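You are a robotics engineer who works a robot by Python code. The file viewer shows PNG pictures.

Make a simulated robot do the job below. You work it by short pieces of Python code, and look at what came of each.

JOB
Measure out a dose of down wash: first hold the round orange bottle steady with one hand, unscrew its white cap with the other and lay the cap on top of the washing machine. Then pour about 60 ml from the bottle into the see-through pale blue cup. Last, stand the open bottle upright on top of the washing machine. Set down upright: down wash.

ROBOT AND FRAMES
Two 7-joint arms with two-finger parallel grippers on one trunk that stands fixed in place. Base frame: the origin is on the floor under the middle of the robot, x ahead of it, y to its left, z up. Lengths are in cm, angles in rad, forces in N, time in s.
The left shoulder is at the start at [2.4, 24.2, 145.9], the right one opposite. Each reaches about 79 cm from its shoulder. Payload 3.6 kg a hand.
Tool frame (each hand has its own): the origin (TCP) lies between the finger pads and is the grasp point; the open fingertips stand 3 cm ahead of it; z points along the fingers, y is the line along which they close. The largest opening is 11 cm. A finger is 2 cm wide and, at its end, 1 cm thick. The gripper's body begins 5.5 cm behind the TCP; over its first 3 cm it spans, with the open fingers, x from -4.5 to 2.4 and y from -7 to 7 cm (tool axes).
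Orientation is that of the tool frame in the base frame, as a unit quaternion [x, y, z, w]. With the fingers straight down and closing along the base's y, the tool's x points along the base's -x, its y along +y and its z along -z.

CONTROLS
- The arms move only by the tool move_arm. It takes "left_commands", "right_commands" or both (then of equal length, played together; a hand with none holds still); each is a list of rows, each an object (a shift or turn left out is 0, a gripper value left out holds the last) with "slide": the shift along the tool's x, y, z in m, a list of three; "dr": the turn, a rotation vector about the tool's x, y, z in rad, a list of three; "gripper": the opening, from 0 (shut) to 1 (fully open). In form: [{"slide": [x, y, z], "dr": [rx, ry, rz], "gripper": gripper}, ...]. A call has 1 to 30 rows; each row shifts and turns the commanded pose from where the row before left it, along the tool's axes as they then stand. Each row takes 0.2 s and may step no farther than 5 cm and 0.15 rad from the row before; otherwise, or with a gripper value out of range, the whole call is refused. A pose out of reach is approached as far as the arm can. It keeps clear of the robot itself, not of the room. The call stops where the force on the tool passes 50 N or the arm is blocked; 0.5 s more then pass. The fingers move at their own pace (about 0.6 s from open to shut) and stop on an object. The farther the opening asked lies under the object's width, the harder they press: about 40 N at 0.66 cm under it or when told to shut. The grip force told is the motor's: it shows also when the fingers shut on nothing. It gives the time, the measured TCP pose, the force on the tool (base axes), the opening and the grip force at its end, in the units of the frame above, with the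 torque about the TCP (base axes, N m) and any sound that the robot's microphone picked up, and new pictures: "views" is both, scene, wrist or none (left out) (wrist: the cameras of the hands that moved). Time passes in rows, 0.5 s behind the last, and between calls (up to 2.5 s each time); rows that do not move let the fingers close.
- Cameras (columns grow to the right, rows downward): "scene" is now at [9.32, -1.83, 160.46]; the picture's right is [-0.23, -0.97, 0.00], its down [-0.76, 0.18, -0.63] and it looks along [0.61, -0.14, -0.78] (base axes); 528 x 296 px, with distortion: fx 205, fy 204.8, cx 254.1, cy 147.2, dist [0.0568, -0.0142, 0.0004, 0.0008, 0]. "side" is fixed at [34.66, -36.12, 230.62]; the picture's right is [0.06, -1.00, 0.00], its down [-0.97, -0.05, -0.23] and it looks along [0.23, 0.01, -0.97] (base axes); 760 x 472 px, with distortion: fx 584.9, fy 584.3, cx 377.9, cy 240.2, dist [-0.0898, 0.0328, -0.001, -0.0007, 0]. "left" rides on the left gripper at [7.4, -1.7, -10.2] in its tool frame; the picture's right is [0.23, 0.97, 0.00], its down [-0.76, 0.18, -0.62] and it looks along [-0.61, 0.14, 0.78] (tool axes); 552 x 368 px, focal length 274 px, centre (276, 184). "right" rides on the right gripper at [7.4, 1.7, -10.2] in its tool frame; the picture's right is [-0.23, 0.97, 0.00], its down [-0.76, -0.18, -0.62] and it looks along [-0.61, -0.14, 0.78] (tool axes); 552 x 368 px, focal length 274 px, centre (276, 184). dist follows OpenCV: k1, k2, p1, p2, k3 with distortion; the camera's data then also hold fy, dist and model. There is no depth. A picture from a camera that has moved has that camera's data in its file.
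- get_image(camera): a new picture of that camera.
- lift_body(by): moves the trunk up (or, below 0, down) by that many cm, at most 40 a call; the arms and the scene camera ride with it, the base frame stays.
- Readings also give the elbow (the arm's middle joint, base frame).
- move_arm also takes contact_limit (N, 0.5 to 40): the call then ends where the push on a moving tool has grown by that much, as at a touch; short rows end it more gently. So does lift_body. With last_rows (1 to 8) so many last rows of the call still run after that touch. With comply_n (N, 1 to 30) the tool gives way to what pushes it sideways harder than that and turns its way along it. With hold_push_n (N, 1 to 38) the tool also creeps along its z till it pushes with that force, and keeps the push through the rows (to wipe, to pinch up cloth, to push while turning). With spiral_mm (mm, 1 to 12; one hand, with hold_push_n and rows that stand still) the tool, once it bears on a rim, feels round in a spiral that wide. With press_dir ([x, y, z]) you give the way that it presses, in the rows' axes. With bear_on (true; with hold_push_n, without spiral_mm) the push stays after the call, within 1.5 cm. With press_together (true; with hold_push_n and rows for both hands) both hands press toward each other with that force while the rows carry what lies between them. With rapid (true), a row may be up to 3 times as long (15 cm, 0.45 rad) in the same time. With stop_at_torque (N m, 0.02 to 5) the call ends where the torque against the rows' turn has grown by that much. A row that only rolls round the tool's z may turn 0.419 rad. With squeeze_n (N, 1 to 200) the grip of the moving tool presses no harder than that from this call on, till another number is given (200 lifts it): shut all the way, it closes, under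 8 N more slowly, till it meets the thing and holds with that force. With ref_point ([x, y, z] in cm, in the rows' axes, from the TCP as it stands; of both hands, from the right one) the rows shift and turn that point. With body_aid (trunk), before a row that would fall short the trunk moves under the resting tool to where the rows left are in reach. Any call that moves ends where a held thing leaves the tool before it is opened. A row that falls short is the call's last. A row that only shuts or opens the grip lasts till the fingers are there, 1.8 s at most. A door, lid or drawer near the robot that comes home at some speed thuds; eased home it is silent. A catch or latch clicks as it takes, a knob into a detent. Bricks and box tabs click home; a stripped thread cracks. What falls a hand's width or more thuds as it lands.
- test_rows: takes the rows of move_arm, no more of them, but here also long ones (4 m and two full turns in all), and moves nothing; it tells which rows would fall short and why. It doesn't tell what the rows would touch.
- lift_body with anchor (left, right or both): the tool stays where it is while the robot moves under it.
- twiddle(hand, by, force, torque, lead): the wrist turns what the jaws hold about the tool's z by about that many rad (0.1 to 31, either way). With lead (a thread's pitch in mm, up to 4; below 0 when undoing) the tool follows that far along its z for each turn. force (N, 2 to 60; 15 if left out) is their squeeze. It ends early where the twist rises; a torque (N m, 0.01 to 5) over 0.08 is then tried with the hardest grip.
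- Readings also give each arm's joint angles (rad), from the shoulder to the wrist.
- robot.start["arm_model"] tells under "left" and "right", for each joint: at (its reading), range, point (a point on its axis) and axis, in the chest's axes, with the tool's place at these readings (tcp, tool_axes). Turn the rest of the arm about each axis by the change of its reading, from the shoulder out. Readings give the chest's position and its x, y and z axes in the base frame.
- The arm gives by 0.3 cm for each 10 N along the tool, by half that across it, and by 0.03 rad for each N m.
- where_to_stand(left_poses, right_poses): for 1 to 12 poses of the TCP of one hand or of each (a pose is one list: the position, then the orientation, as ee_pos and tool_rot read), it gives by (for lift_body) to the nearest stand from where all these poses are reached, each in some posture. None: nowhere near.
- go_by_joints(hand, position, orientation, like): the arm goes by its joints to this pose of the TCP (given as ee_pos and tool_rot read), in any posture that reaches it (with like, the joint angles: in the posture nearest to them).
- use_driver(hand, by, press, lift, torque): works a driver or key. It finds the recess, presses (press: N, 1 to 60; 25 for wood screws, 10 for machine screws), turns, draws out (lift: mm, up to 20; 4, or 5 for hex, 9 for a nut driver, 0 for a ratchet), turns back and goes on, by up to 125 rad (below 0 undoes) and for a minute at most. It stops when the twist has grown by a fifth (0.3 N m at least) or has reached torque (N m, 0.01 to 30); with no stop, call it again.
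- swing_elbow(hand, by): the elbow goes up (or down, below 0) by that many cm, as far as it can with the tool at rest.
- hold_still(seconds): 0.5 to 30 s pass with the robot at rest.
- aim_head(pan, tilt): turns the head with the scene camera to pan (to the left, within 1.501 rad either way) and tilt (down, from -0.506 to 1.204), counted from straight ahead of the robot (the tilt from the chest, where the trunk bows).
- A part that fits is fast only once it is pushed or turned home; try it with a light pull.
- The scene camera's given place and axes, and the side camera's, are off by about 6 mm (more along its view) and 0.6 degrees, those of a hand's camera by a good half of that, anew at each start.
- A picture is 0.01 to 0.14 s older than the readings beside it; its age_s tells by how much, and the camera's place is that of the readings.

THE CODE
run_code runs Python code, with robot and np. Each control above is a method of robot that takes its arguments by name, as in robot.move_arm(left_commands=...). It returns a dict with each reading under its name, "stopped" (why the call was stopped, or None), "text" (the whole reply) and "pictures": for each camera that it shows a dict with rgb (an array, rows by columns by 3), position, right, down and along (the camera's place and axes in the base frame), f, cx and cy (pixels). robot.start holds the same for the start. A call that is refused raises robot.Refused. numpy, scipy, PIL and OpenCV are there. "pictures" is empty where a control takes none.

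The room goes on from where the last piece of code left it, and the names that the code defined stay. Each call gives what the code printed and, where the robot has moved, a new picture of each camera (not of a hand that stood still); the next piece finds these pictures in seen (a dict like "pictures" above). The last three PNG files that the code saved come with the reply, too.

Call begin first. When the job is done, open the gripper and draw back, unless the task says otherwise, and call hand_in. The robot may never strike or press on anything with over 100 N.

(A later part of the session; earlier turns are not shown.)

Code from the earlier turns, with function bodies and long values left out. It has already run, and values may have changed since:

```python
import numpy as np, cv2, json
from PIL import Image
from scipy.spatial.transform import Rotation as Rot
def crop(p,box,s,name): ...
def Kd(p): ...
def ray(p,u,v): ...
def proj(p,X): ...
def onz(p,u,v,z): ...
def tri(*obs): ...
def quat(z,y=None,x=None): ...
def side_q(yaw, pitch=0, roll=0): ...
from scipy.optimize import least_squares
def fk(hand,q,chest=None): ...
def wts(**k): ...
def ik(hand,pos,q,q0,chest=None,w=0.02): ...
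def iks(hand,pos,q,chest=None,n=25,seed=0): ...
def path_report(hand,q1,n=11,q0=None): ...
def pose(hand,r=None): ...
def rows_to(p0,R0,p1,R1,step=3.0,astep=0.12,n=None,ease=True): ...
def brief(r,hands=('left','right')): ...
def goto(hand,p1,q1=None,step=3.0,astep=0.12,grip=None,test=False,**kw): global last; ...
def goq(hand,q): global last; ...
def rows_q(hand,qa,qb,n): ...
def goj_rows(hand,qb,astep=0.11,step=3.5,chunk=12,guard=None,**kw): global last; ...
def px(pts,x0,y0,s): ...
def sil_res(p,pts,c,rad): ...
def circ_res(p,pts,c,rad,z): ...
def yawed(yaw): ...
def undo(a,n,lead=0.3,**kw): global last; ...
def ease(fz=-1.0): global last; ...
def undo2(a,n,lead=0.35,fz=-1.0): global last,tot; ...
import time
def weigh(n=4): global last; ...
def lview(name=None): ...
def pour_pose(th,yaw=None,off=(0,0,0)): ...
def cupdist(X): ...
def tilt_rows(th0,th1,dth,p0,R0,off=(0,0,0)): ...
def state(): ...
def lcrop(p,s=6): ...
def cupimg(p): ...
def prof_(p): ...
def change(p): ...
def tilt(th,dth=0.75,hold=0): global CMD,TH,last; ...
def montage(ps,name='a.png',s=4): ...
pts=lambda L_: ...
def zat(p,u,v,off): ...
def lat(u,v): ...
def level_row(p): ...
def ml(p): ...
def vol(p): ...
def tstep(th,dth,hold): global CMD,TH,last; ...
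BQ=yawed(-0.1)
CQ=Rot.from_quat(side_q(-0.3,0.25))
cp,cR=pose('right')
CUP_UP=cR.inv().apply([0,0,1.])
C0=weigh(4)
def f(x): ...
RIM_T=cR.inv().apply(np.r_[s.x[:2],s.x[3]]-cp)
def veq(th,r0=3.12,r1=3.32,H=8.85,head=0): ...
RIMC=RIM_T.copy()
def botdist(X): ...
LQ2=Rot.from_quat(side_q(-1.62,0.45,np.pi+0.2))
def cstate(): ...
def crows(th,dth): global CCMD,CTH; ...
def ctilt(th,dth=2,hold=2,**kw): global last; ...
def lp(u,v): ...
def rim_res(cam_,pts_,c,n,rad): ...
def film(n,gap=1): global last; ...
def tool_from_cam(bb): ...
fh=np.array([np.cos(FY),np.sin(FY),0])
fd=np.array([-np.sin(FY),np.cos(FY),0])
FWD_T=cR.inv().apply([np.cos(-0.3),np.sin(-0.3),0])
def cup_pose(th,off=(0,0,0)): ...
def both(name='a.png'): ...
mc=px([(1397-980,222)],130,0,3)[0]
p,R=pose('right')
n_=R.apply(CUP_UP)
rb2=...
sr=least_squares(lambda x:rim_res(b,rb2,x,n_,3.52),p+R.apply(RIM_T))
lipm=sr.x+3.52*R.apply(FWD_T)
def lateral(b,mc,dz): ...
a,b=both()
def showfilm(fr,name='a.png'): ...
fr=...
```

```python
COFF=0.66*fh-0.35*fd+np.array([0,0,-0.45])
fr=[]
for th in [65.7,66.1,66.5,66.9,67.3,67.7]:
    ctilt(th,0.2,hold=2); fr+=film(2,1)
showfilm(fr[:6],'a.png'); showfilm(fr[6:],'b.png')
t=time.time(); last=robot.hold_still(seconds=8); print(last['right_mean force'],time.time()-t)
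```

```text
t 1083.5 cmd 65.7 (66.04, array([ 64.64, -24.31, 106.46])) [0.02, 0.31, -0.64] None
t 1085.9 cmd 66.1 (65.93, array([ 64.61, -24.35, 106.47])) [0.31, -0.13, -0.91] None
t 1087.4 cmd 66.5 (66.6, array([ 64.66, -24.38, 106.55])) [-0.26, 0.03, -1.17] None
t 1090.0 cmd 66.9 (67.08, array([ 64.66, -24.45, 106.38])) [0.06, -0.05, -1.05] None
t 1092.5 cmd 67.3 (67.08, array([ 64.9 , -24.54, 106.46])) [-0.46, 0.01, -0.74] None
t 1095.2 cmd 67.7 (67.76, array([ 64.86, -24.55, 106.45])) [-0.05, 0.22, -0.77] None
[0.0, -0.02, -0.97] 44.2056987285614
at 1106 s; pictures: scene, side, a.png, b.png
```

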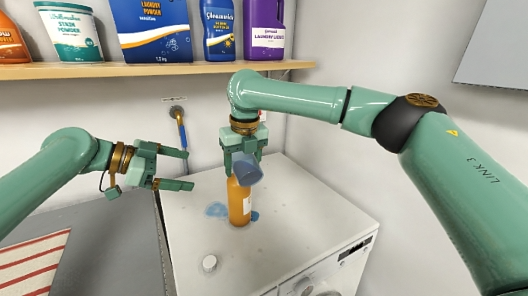

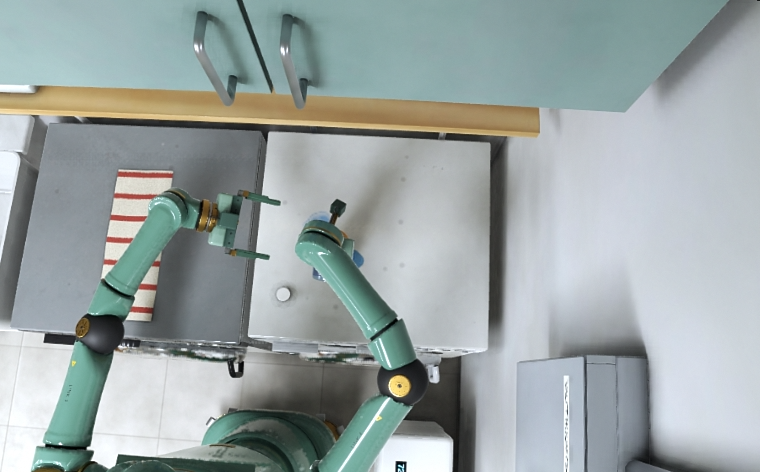

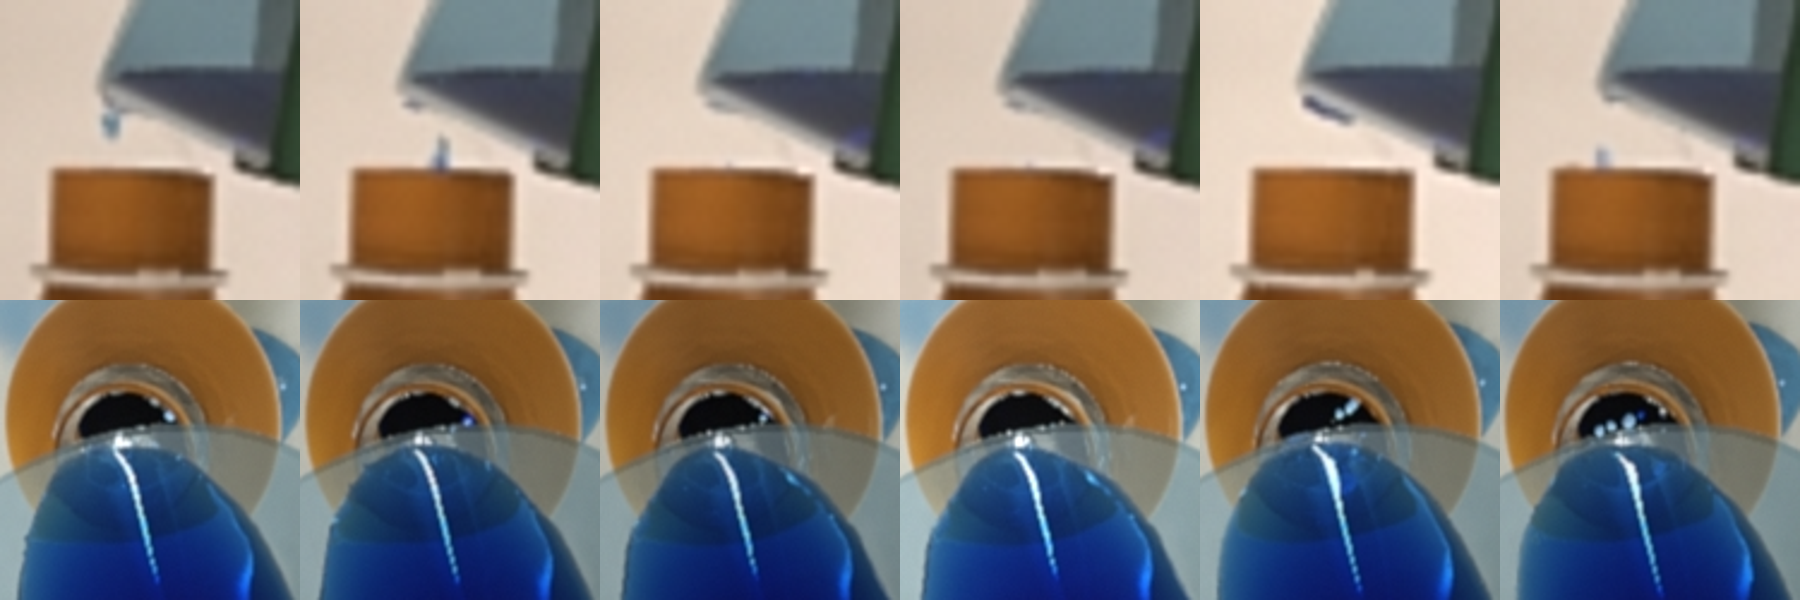

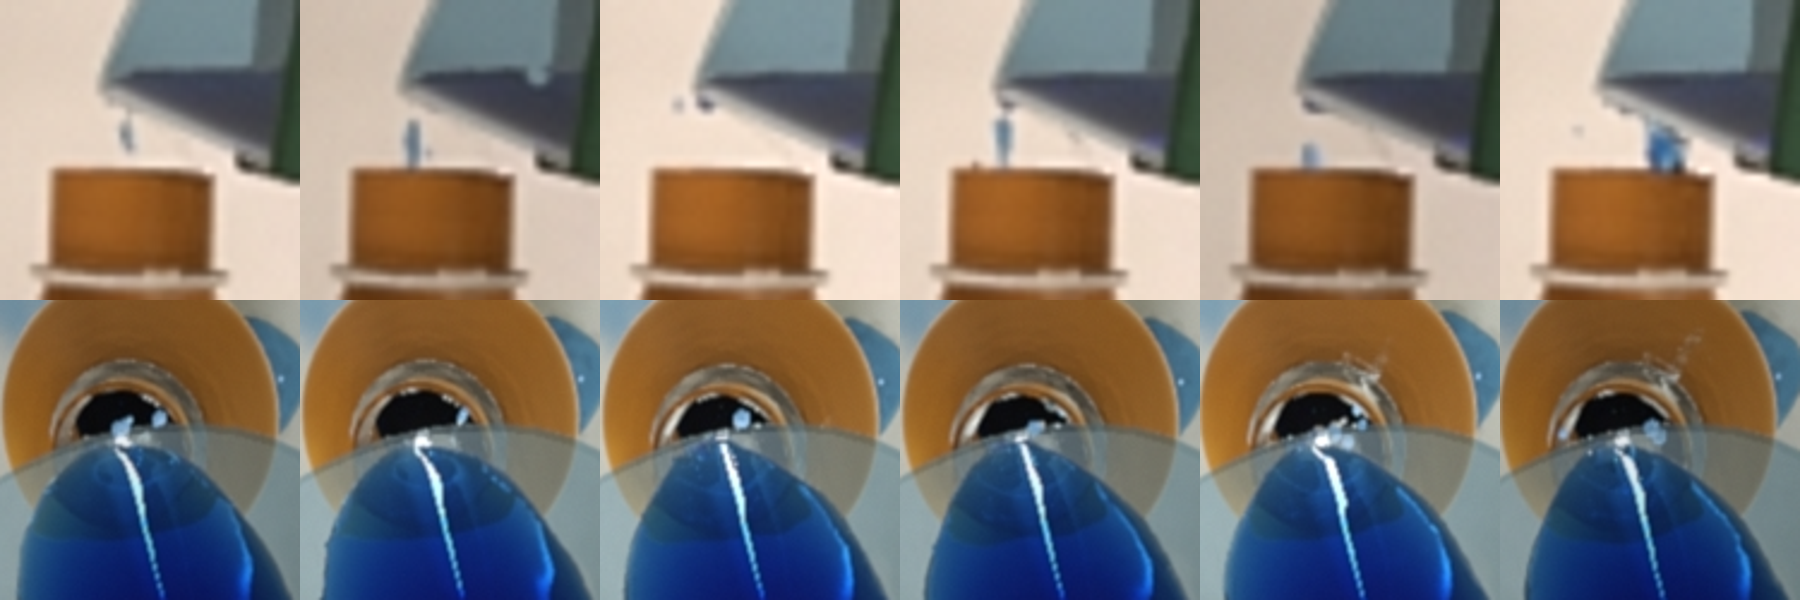

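```python
COFF=0.66*fh-0.2*fd+np.array([0,0,-0.45])
ctilt(62,1.5,hold=3); COFF=0.66*fh-0.2*fd+np.array([0,0,-0.1]); ctilt(55,1.5,hold=5)
C2=weigh(4); print('left the cup g',(C0-C2)/9.81*1000,'-> ml',92-(C0-C2)/9.81*1000)
a,b=both()
```

```text
t 1107.0 cmd 62 (62.13, array([ 64.95, -24.34, 106.69])) [-0.02, -0.04, -0.86] None
t 1109.2 cmd 55 (55.28, array([ 64.64, -24.29, 107.57])) [0.11, -0.02, -1.03] None
Fz [-1.02 -1.02 -1.   -1.02] mean [ 0.005 -0.003 -1.015]
left the cup g 21.66156982670743 -> ml 70.33843017329256
at 1229 s; pictures: scene, right, side, a.png
```

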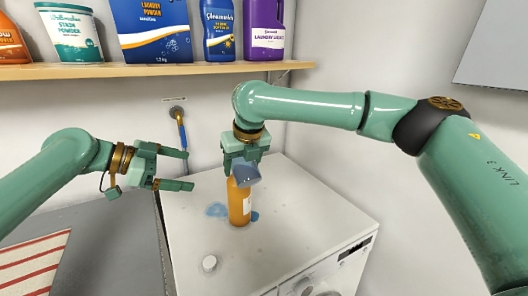

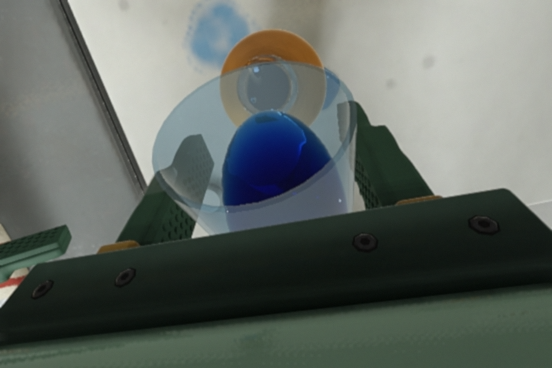

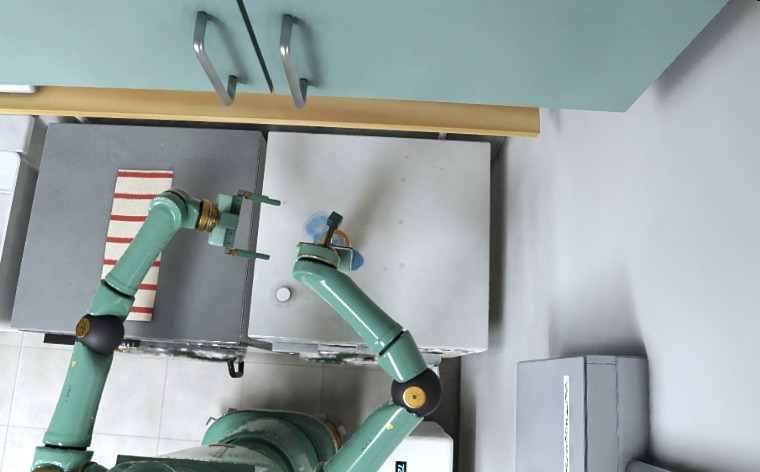

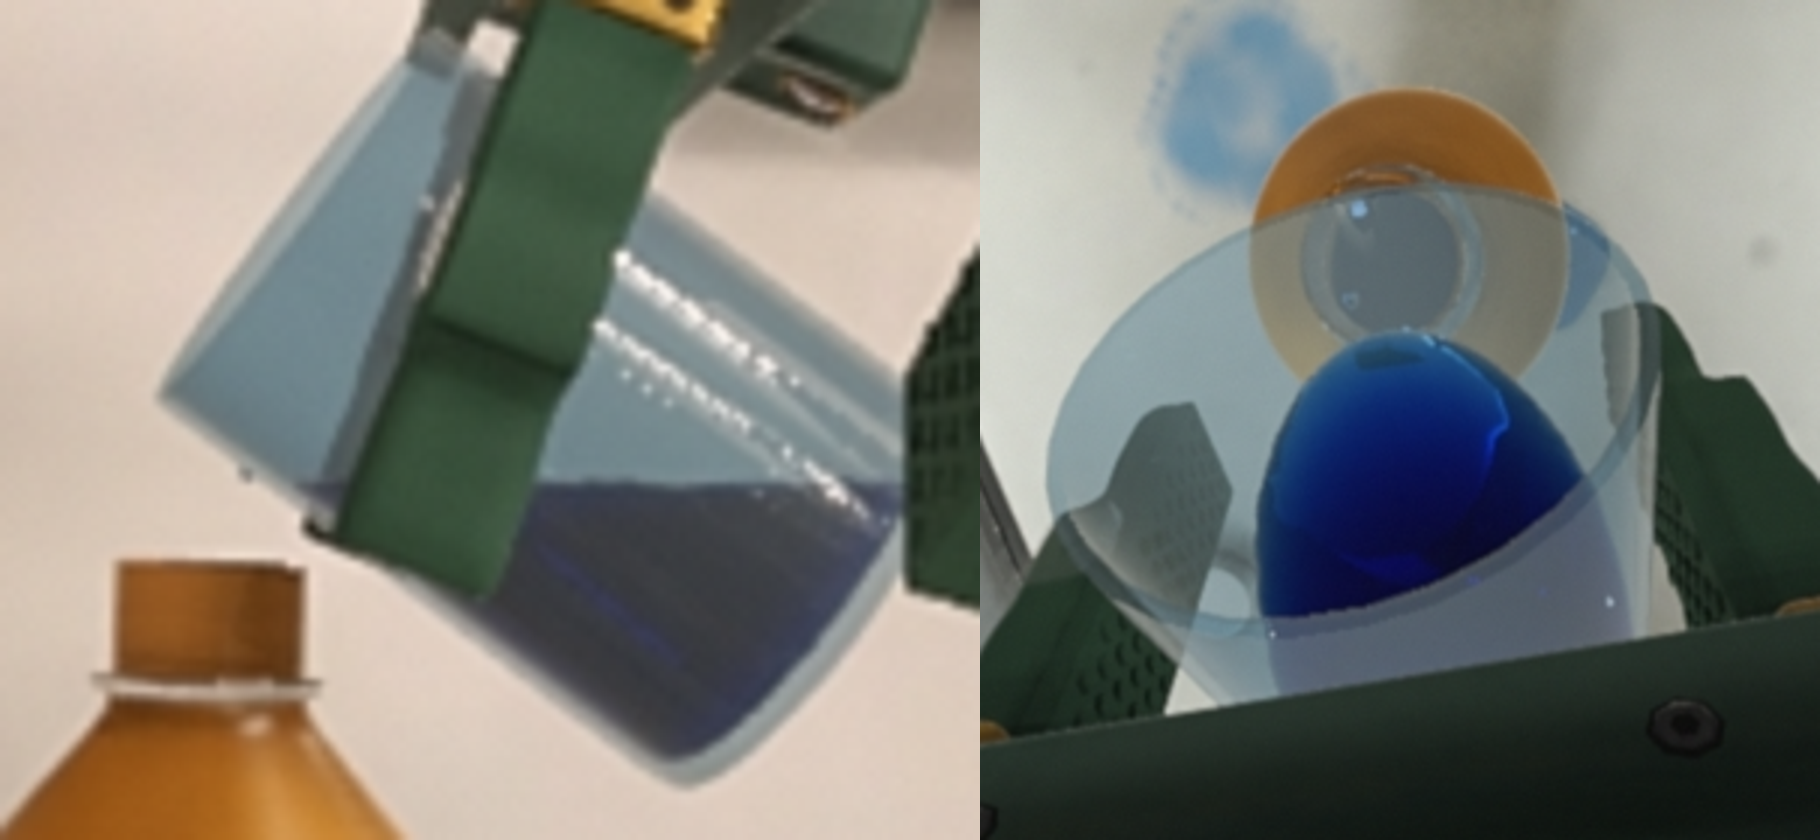

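```python
COFF=0.6*fh-0.3*fd+np.array([0,0,-0.45])
ctilt(62,1.0,hold=2); ctilt(66.5,0.5,hold=4)
fr=film(1)
for th in [67.2,67.7,68.1,68.5,68.9,69.3,69.7]:
    ctilt(th,0.25,hold=2); fr+=film(2,1)
last=robot.hold_still(seconds=5)
ctilt(63,1.5,hold=3); COFF=0.6*fh-0.3*fd+np.array([0,0,-0.1]); ctilt(55,1.5,hold=5)
showfilm(fr[3:9],'a.png'); showfilm(fr[9:],'b.png')
C3=weigh(4); print('left the cup g',(C0-C3)/9.81*1000,'-> ml',92-(C0-C3)/9.81*1000)
```

```text
t 1231.2 cmd 62 (62.13, array([ 64.74, -24.43, 106.7 ])) [-0.12, 0.78, -0.95] None
t 1234.0 cmd 66.5 (66.73, array([ 64.57, -24.34, 106.33])) [0.09, -0.28, -0.94] None
t 1235.9 cmd 67.2 (67.41, array([ 64.7 , -24.39, 106.41])) [0.28, 0.02, -1.18] None
t 1238.3 cmd 67.7 (67.76, array([ 64.78, -24.44, 106.39])) [0.04, 0.38, -0.61] None
t 1240.7 cmd 68.1 (68.35, array([ 64.79, -24.43, 106.44])) [-0.07, -0.02, -1.3] None
t 1243.2 cmd 68.5 (68.56, array([ 64.72, -24.44, 106.43])) [-0.79, -0.24, -1.05] None
t 1245.6 cmd 68.9 (69.03, array([ 64.7 , -24.42, 106.49])) [0.21, 0.11, -1.28] None
t 1248.1 cmd 69.3 (69.59, array([ 64.67, -24.42, 106.43])) [0.37, -0.26, -0.96] None
t 1250.5 cmd 69.7 (69.59, array([ 64.68, -24.41, 106.44])) [-0.03, -0.01, -1.23] None
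t 1257.8 cmd 63 (63.27, array([ 64.73, -24.42, 106.69])) [0.36, 0.1, -0.82] None
t 1260.2 cmd 55 (55.28, array([ 64.93, -24.49, 107.49])) [0.02, 0.21, -1.03] None
Fz [-0.96 -0.96 -0.96 -0.94] mean [ 0.013  0.003 -0.955]
left the cup g 27.777777777777782 -> ml 64.22222222222221
at 1381 s; pictures: scene, side, a.png, b.png
```

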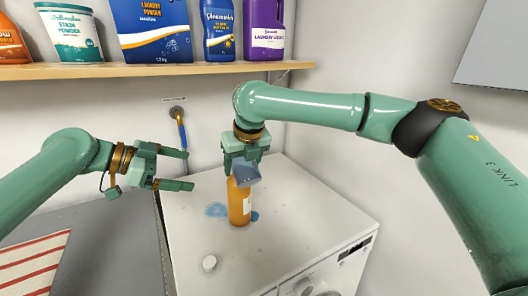

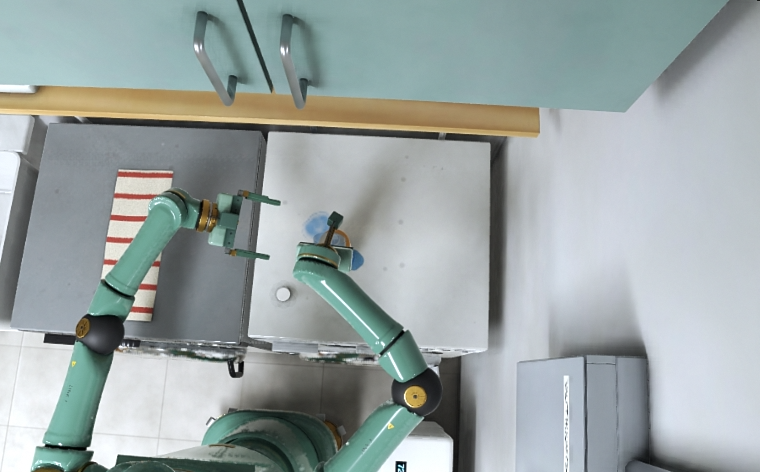

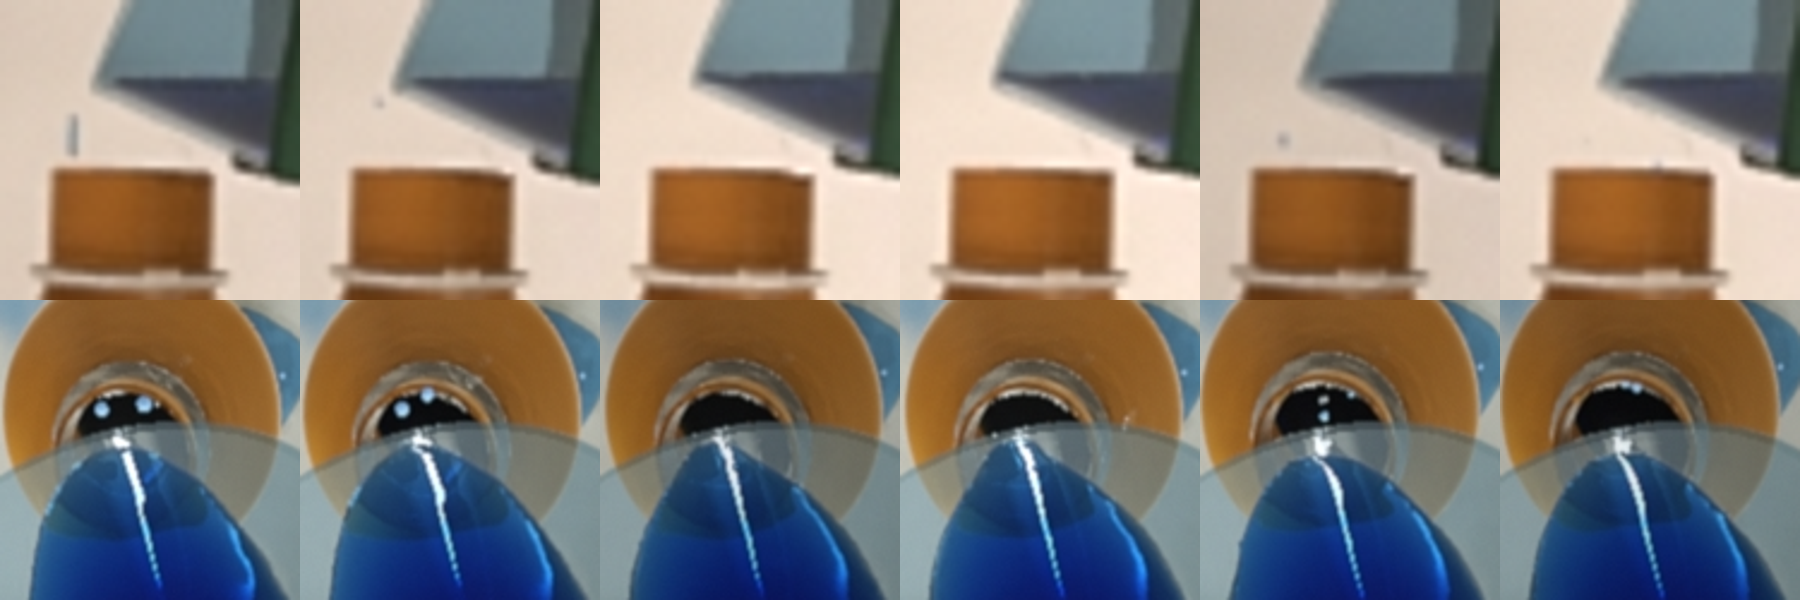

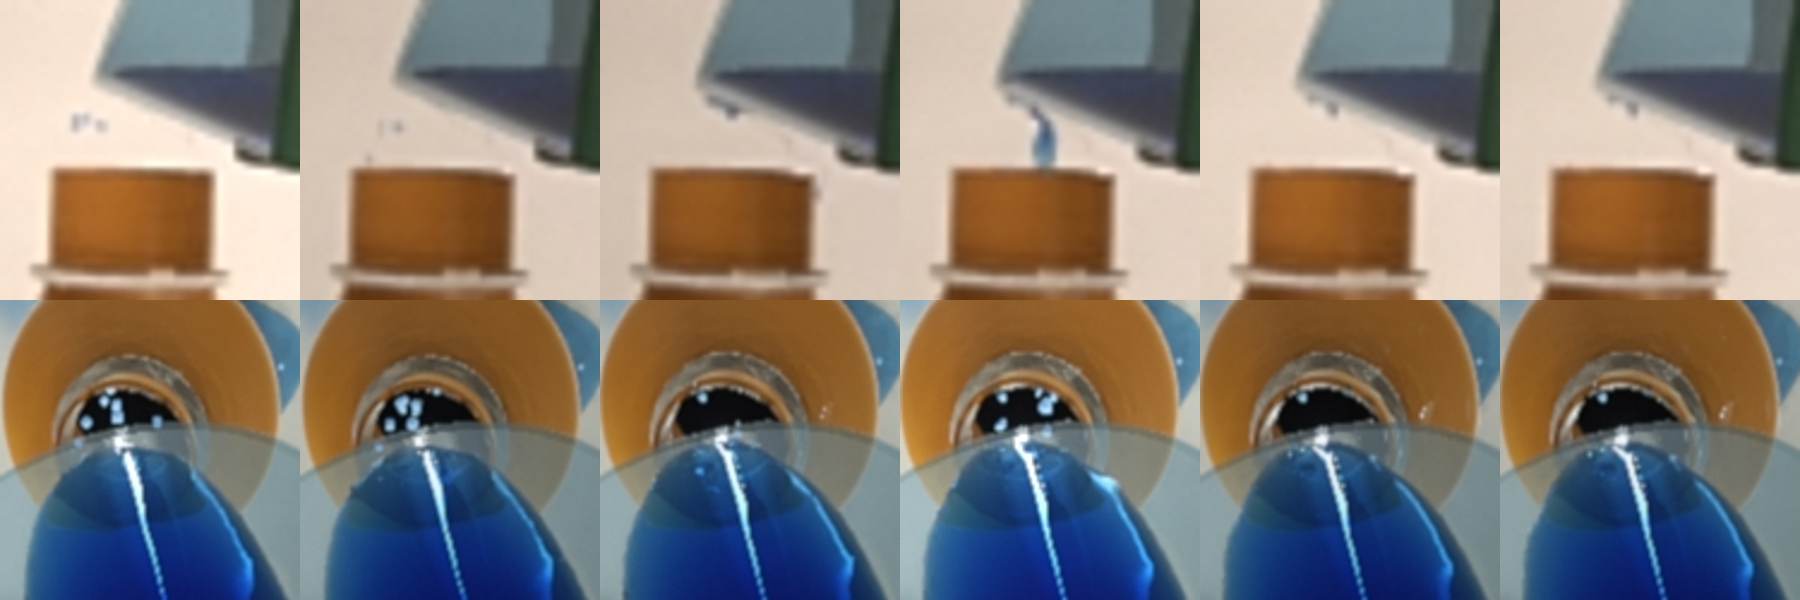

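```python
ctilt(30,1.5,hold=0); ctilt(0,1.5,hold=4)
last=robot.hold_still(seconds=5)
a=lview(); Image.fromarray(a['rgb'][::-1,::-1]).resize((1104,736),Image.BICUBIC).save('a.png')
print(cstate())
```

```text
t 1384.7 cmd 30 (30.25, array([ 61.75, -24.17, 109.97])) None None
t 1389.7 cmd 0 (0.43, array([ 58.82, -24.08, 110.  ])) [-0.19, -0.19, -1.06] None
(0.43, array([ 58.82, -24.08, 110.  ]))
at 1395 s; pictures: scene, right, side, a.png
```

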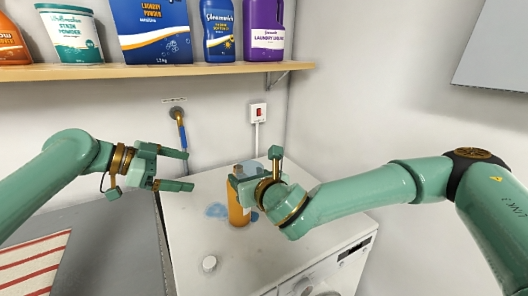

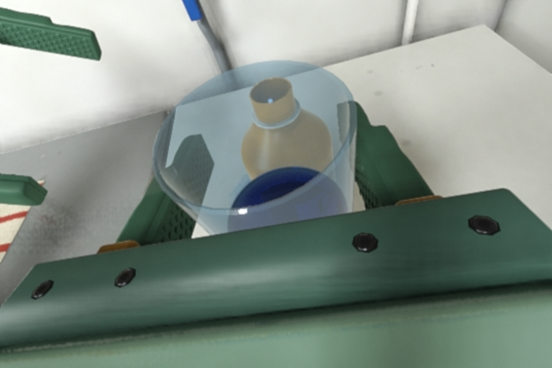

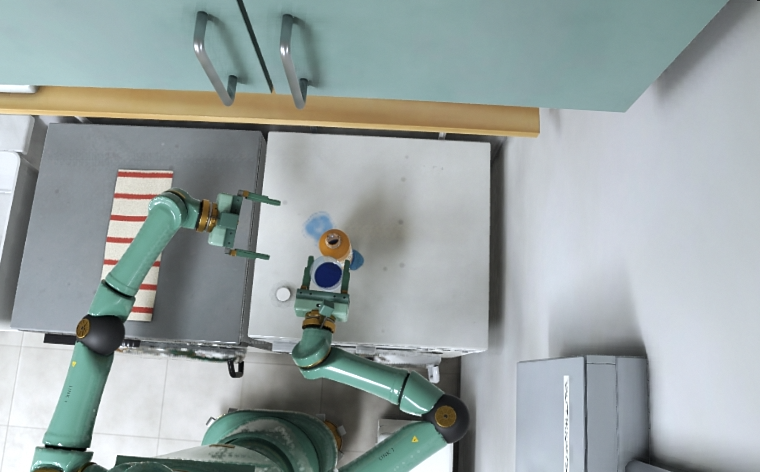

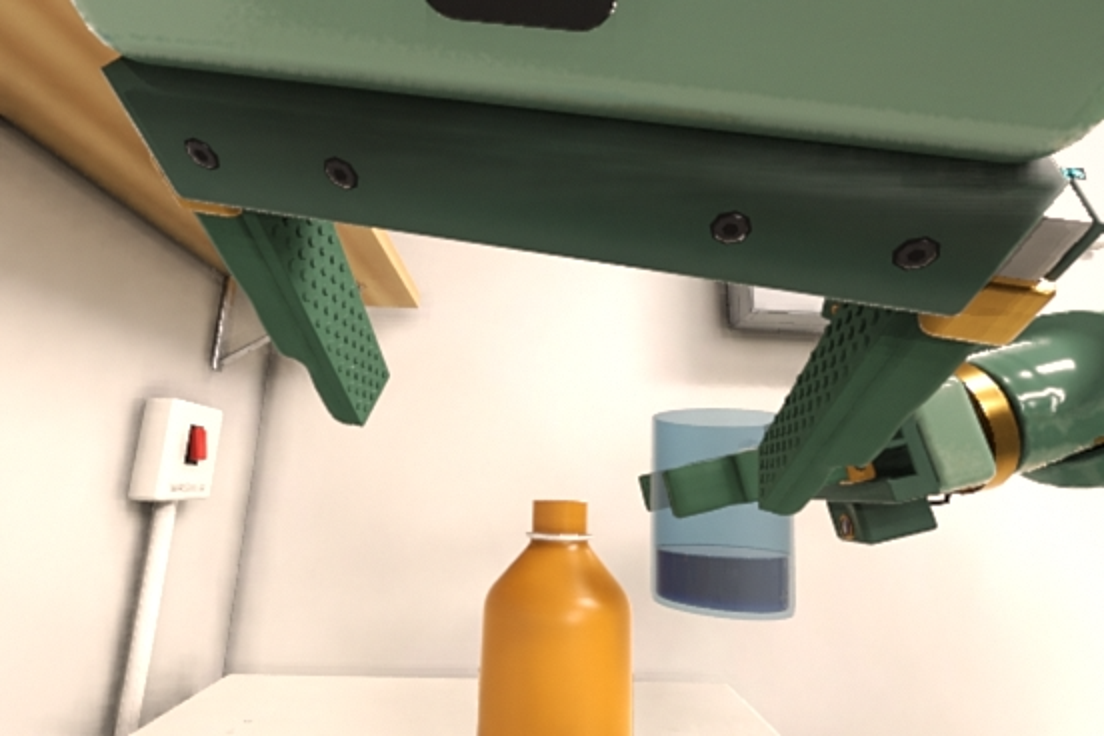

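```python
ims=[lview() for _ in range(6)]; av=np.mean([i['rgb'] for i in ims],0).astype(np.uint8)
Image.fromarray(av[::-1,::-1]).crop((315,195,415,315)).resize((1000,1200),Image.BICUBIC).save('a.png'); a=ims[0]
```

```text
at 1395 s; pictures: a.png
```

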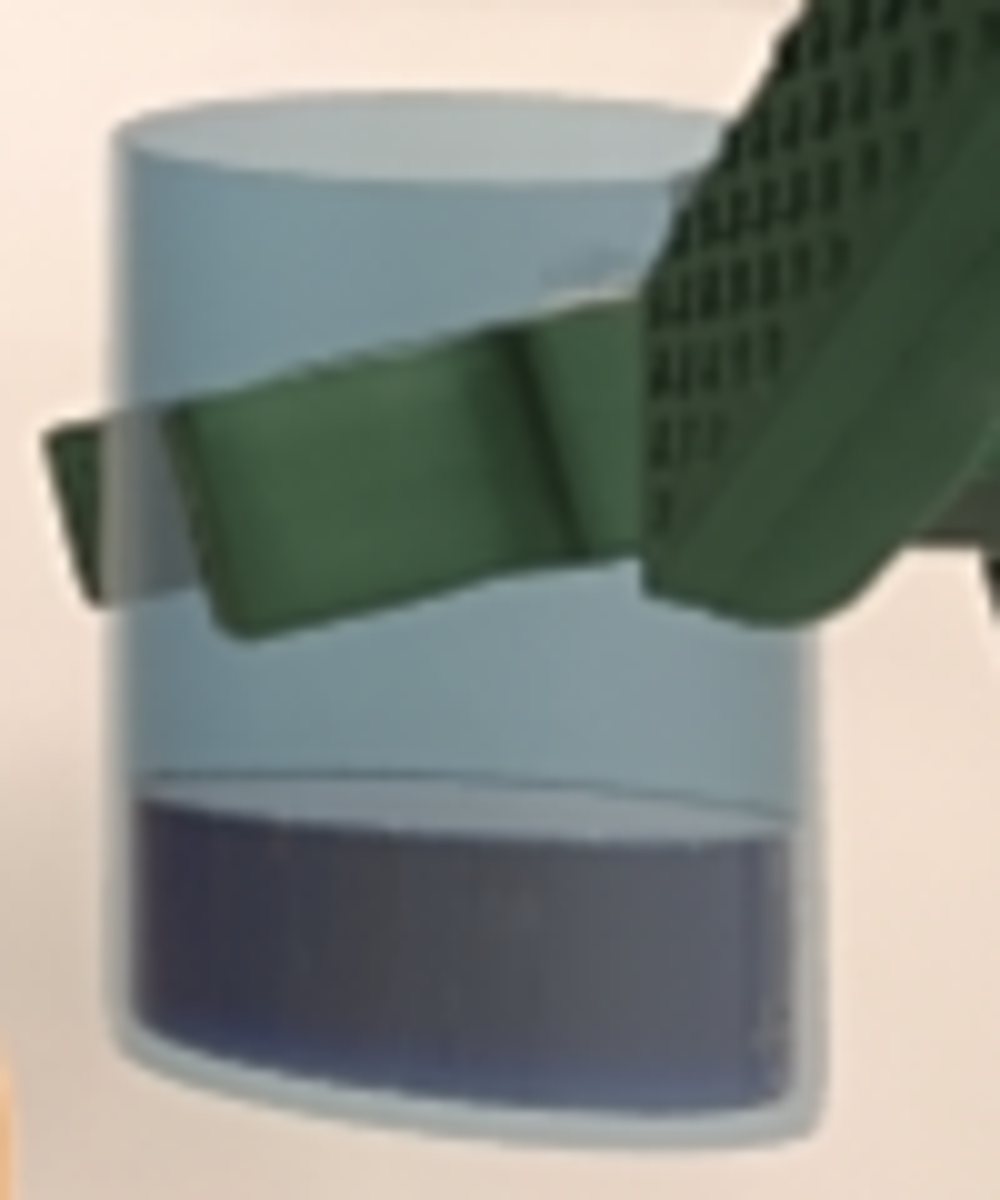

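```python
def lq(L_): return [(551-u,367-v) for u,v in px(L_,315,195,10)]
p,R=pose('right'); c0=p+R.apply(RIMC-CUP_UP*5)
top=lq([(200,815),(330,830),(470,839),(600,843),(720,841),(250,775),(400,774),(550,782),(680,797)])
bt=lq([(200,1045),(330,1078),(470,1100),(600,1112),(720,1113)])
rimp=lq([(200,104),(330,92),(450,90),(600,100),(700,117),(200,165),(330,179),(470,184),(600,183)])
inn=lq([(132,850),(132,980),(793,880),(797,1060)]); out=lq([(104,850),(104,1000),(826,880),(830,1080)]); outm=lq([(104,660),(821,660)])
def f(x):
    c=x[:2]; ri=x[2]
    return np.r_[circ_res(a,top,c,ri+0.02,x[3]),circ_res(a,bt,c,ri-0.02,x[4]),circ_res(a,rimp,c,3.52,x[5]),sil_res(a,inn,c,ri),sil_res(a,out,c,x[6]),3*(c[1]-c0[1])]
s=least_squares(f,[c0[0],c0[1],3.13,103,101,110,3.35]); print(s.x,s.fun.round(1)); print('depth',s.x[3]-s.x[4],'ml',np.pi*s.x[2]**2*(s.x[3]-s.x[4]))
```

```text
[ 55.508 -23.834   3.009 102.952 100.841 110.074   3.277] [ 0.3  0.2  0.1  0.  -0.  -0.1  0.2  0.4  0.2 -1.1 -0.5  0.   0.6  1.1 -1.  -3.7 -3.5 -1.5  1.4  4.3  4.9  5.3  5.6 -0.   0.1  0.2 -0.4  0.   0.2
  0.3 -0.4  0.2]
depth 2.11090857289102 ml 60.05023089508047
at 1395 s; pictures: none, as the robot has not moved
```

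```python
goto('left',[60,6,108],LQ2,step=2.0)
p,R=pose('right')
goto('right',[55.5,-34,106],R,step=1.0)
goto('right',[72,-42,103],Rot.from_rotvec([0,0,0.1])*cR,step=1.2)
last=robot.lift_body(by=-18.5,anchor='both'); brief(last)
```

```text
t 1397.4 stopped None chest [6.25, -0.09, 116.28]
  left [59.93, 5.95, 108.04] [0.669, 0.52, -0.347, 0.403] F [0.1, -0.7, -1.0] None T [0.01, -0.01, -0.03] w 10.97 0.1 
     q [1.449, 0.482, -0.993, 1.216, 2.534, -1.48, -0.81] elb [36.16, 36.23, 108.98]
t 1400.4 stopped None chest [6.25, -0.09, 116.28]
  right [55.23, -34.13, 105.77] [0.791, -0.02, 0.611, 0.016] F [0.6, -0.2, -0.7] None T [-0.02, -0.01, 0.01] w 6.83 18.8 
     q [1.806, 1.356, -1.836, 2.278, 0.38, -1.131, -1.241] elb [17.62, -53.88, 115.37]
t 1404.5 stopped None chest [6.23, -0.0, 116.12]
  right [72.02, -41.87, 103.13] [0.786, -0.077, 0.61, 0.062] F [0.2, -0.1, -1.5] None T [-0.01, 0.03, 0.03] w 6.83 19.7 
     q [1.784, 0.979, -1.883, 1.47, 0.3, -0.763, -1.244] elb [27.75, -48.15, 115.51]
t 1408.0 stopped None chest [14.13, -0.08, 97.68]
  left [59.96, 5.99, 108.09] [0.669, 0.519, -0.345, 0.405] F [-0.1, 0.0, -0.6] None T [-0.02, 0.0, 0.02] w 10.97 0.1 
     q [2.009, 0.571, -0.953, 1.45, 2.656, -1.536, -0.36] elb [43.28, 39.05, 99.5]
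  right [72.1, -41.99, 103.18] [0.784, -0.077, 0.613, 0.064] F [0.2, -0.5, -1.3] None T [0.0, -0.03, 0.03] w 6.83 19.0 
     q [2.428, 1.192, -1.784, 1.803, 0.949, -1.054, -1.717] elb [28.98, -52.21, 102.51]
at 1408 s; pictures: scene, right, left, side
```

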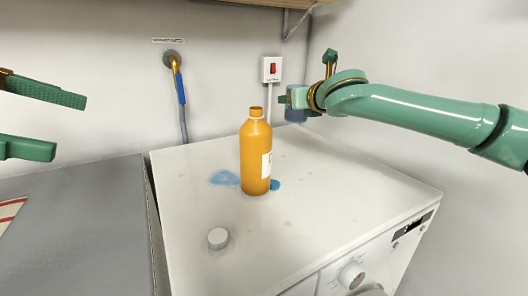

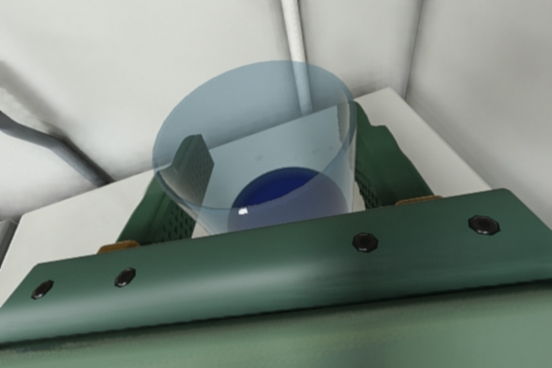

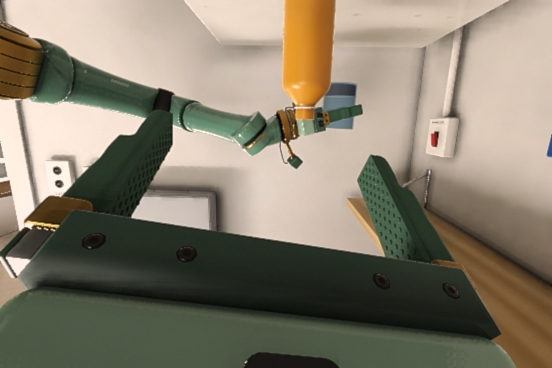

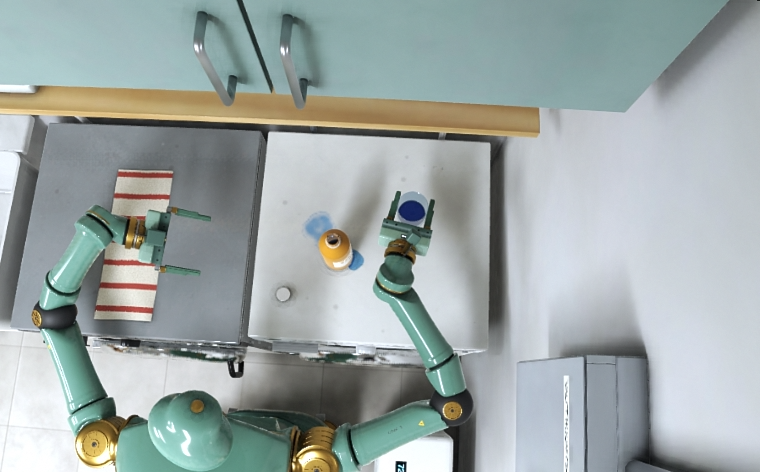

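```python
goto('right',[84,-42.5,95.5],cR,step=1.2)
goto('right',[89.7,-43.6,92.0],cR,step=0.8)
print(last['right_elbow'])
if not last['stopped']:
    goto('right',[89.7,-43.6,90.3],cR,step=0.15,contact_limit=2.0)
    for i in range(5):
        last=robot.hold_still(seconds=1); print(last['right_ee_pos'],last['right_mean force'])
        if last['right_mean force'][2]>-0.1: break
        last=robot.move_arm(right_commands=[{'slide':list(-CUP_UP*0.0007)},{}])
```

```text
t 1411.3 stopped None chest [14.16, -0.08, 97.67]
  right [83.98, -42.55, 95.48] [0.78, -0.119, 0.607, 0.092] F [0.4, -0.2, -1.1] None T [0.01, 0.03, 0.02] w 6.83 19.5 
     q [2.162, 0.841, -1.782, 1.257, 0.709, -0.846, -1.592] elb [38.51, -45.43, 100.32]
t 1414.0 stopped None chest [14.16, -0.08, 97.67]
  right [89.61, -43.54, 92.02] [0.781, -0.118, 0.607, 0.091] F [1.0, 1.0, -0.9] None T [-0.04, -0.01, -0.03] w 6.83 18.1 
     q [2.061, 0.609, -1.806, 0.78, 0.716, -0.557, -1.742] elb [43.25, -39.62, 98.52]
[43.25, -39.62, 98.52]
t 1416.8 stopped stopped in row 11 (right hand): the force on the tool changed by as much as was asked; the commanded pose now lies on the row's line, as far along as the tool got chest [14.15, -0.07, 97.67]
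  right [89.64, -43.49, 91.01] [0.781, -0.118, 0.607, 0.091] F [-0.6, -0.4, 0.9] None T [0.0, 0.05, -0.03] w 6.83 19.1 
     q [2.04, 0.613, -1.798, 0.785, 0.677, -0.555, -1.71] elb [43.03, -39.75, 97.89]
[89.64, -43.49, 91.01] [-0.13, 0.13, 0.04]
at 1418 s; pictures: scene, right, side
```

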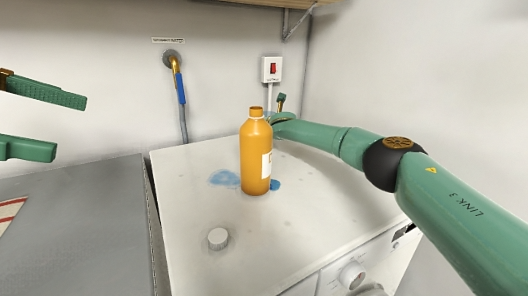

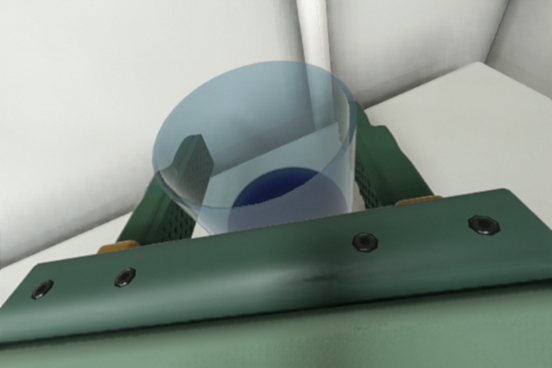

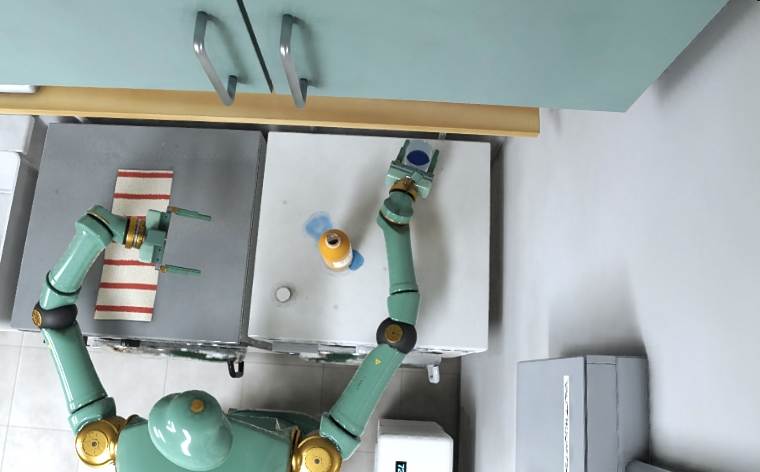

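```python
last=robot.move_arm(right_commands=[{'gripper':0.62},{'gripper':0.66},{'gripper':0.7},{},{'gripper':0.85},{'gripper':1.0},{}]); brief(last,('right',))
p,R=pose('right'); zz=R.as_matrix()[:,2]
goto('right',p-9*zz,cR,step=1.0)
last=robot.hold_still(seconds=3)
K5=robot.get_image(camera='right')['pictures']['right']; crop(K5,(190,10,380,200),6,'a.png')
```

```text
t 1420.3 stopped None chest [14.15, -0.07, 97.67]
  right [89.72, -43.53, 91.04] [0.781, -0.116, 0.607, 0.094] F [0.5, 0.1, 0.4] [-0.07, 0.2, 0.18] T [0.0, -0.01, -0.03] w 10.99 0.0 
     q [2.04, 0.607, -1.799, 0.778, 0.681, -0.553, -1.721] elb [43.35, -39.63, 97.89]
t 1423.2 stopped None chest [14.15, -0.08, 97.67]
  right [81.36, -41.07, 93.14] [0.78, -0.122, 0.606, 0.095] F [0.0, 0.2, 0.1] None T [0.0, 0.01, 0.02] w 10.99 0.0 
     q [2.093, 0.908, -1.719, 1.433, 0.635, -0.983, -1.475] elb [37.48, -47.1, 98.9]
at 1426 s; pictures: scene, right, side, a.png
```

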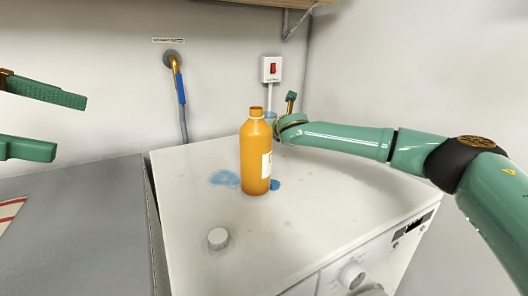

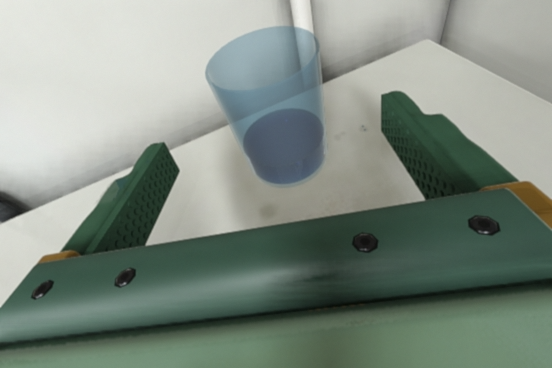

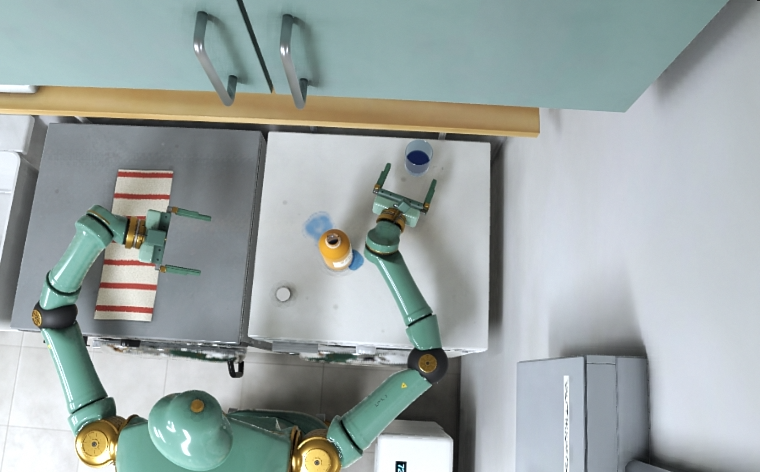

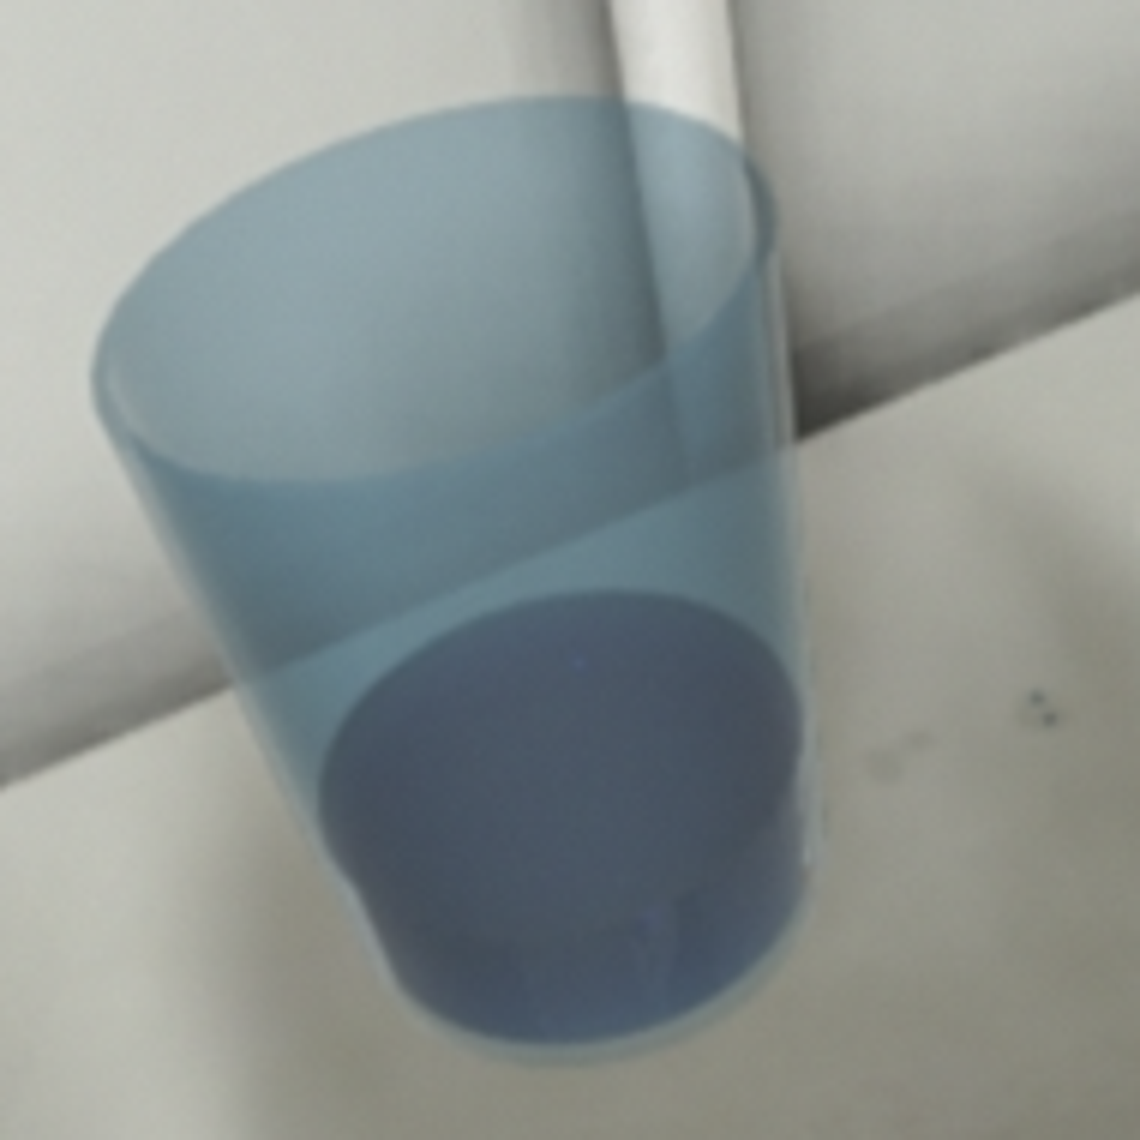

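```python
goto('right',[72,-40,104],CQ,step=2.0)
last=robot.lift_body(by=6,anchor='both'); brief(last,('right',))
goto('right',[62,-37,111],BQ,step=2.0)
goto('right',[58.5,-24.0,111],BQ,step=2.0)
K6=robot.get_image(camera='right')['pictures']['right']; crop(K6,(130,0,430,250),4,'a.png')
print((proj(K6,[[63.35,-24.35,105.45],[63.35,-24.35,99.5]])-[130,0]+.5)*4)
```

```text
t 1428.8 stopped None chest [14.08, 0.01, 97.99]
  right [72.07, -39.89, 104.0] [0.78, -0.119, 0.607, 0.093] F [0.0, 0.1, 0.2] None T [0.0, 0.0, 0.02] w 10.99 0.1 
     q [2.311, 1.112, -1.634, 1.817, 0.965, -1.306, -1.567] elb [31.4, -50.63, 102.75]
t 1430.4 stopped None chest [11.42, 0.01, 103.61]
  right [71.93, -39.97, 104.06] [0.781, -0.118, 0.607, 0.092] F [-1.0, 0.1, 0.5] None T [0.0, -0.01, 0.0] w 10.99 0.1 
     q [2.176, 1.073, -1.758, 1.761, 0.789, -1.187, -1.452] elb [30.03, -50.12, 107.24]
t 1432.9 stopped None chest [11.42, 0.02, 103.61]
  right [62.11, -36.95, 111.09] [0.742, -0.036, 0.669, 0.031] F [0.5, -0.4, -0.4] None T [0.01, 0.06, -0.01] w 10.99 0.0 
     q [2.285, 1.351, -1.646, 2.161, 0.831, -1.143, -1.585] elb [22.16, -53.97, 106.21]
t 1435.3 stopped None chest [11.25, -0.06, 103.96]
  right [58.57, -24.09, 110.93] [0.74, -0.042, 0.671, 0.032] F [0.0, -0.9, 1.2] None T [0.02, 0.02, -0.02] w 10.99 0.0 
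     q [2.269, 1.025, -1.628, 2.36, 0.972, -1.742, -1.087] elb [30.39, -49.35, 110.33]
[[636.57  745.615]
 [692.021 934.672]]
at 1435 s; pictures: scene, right, side, a.png
```

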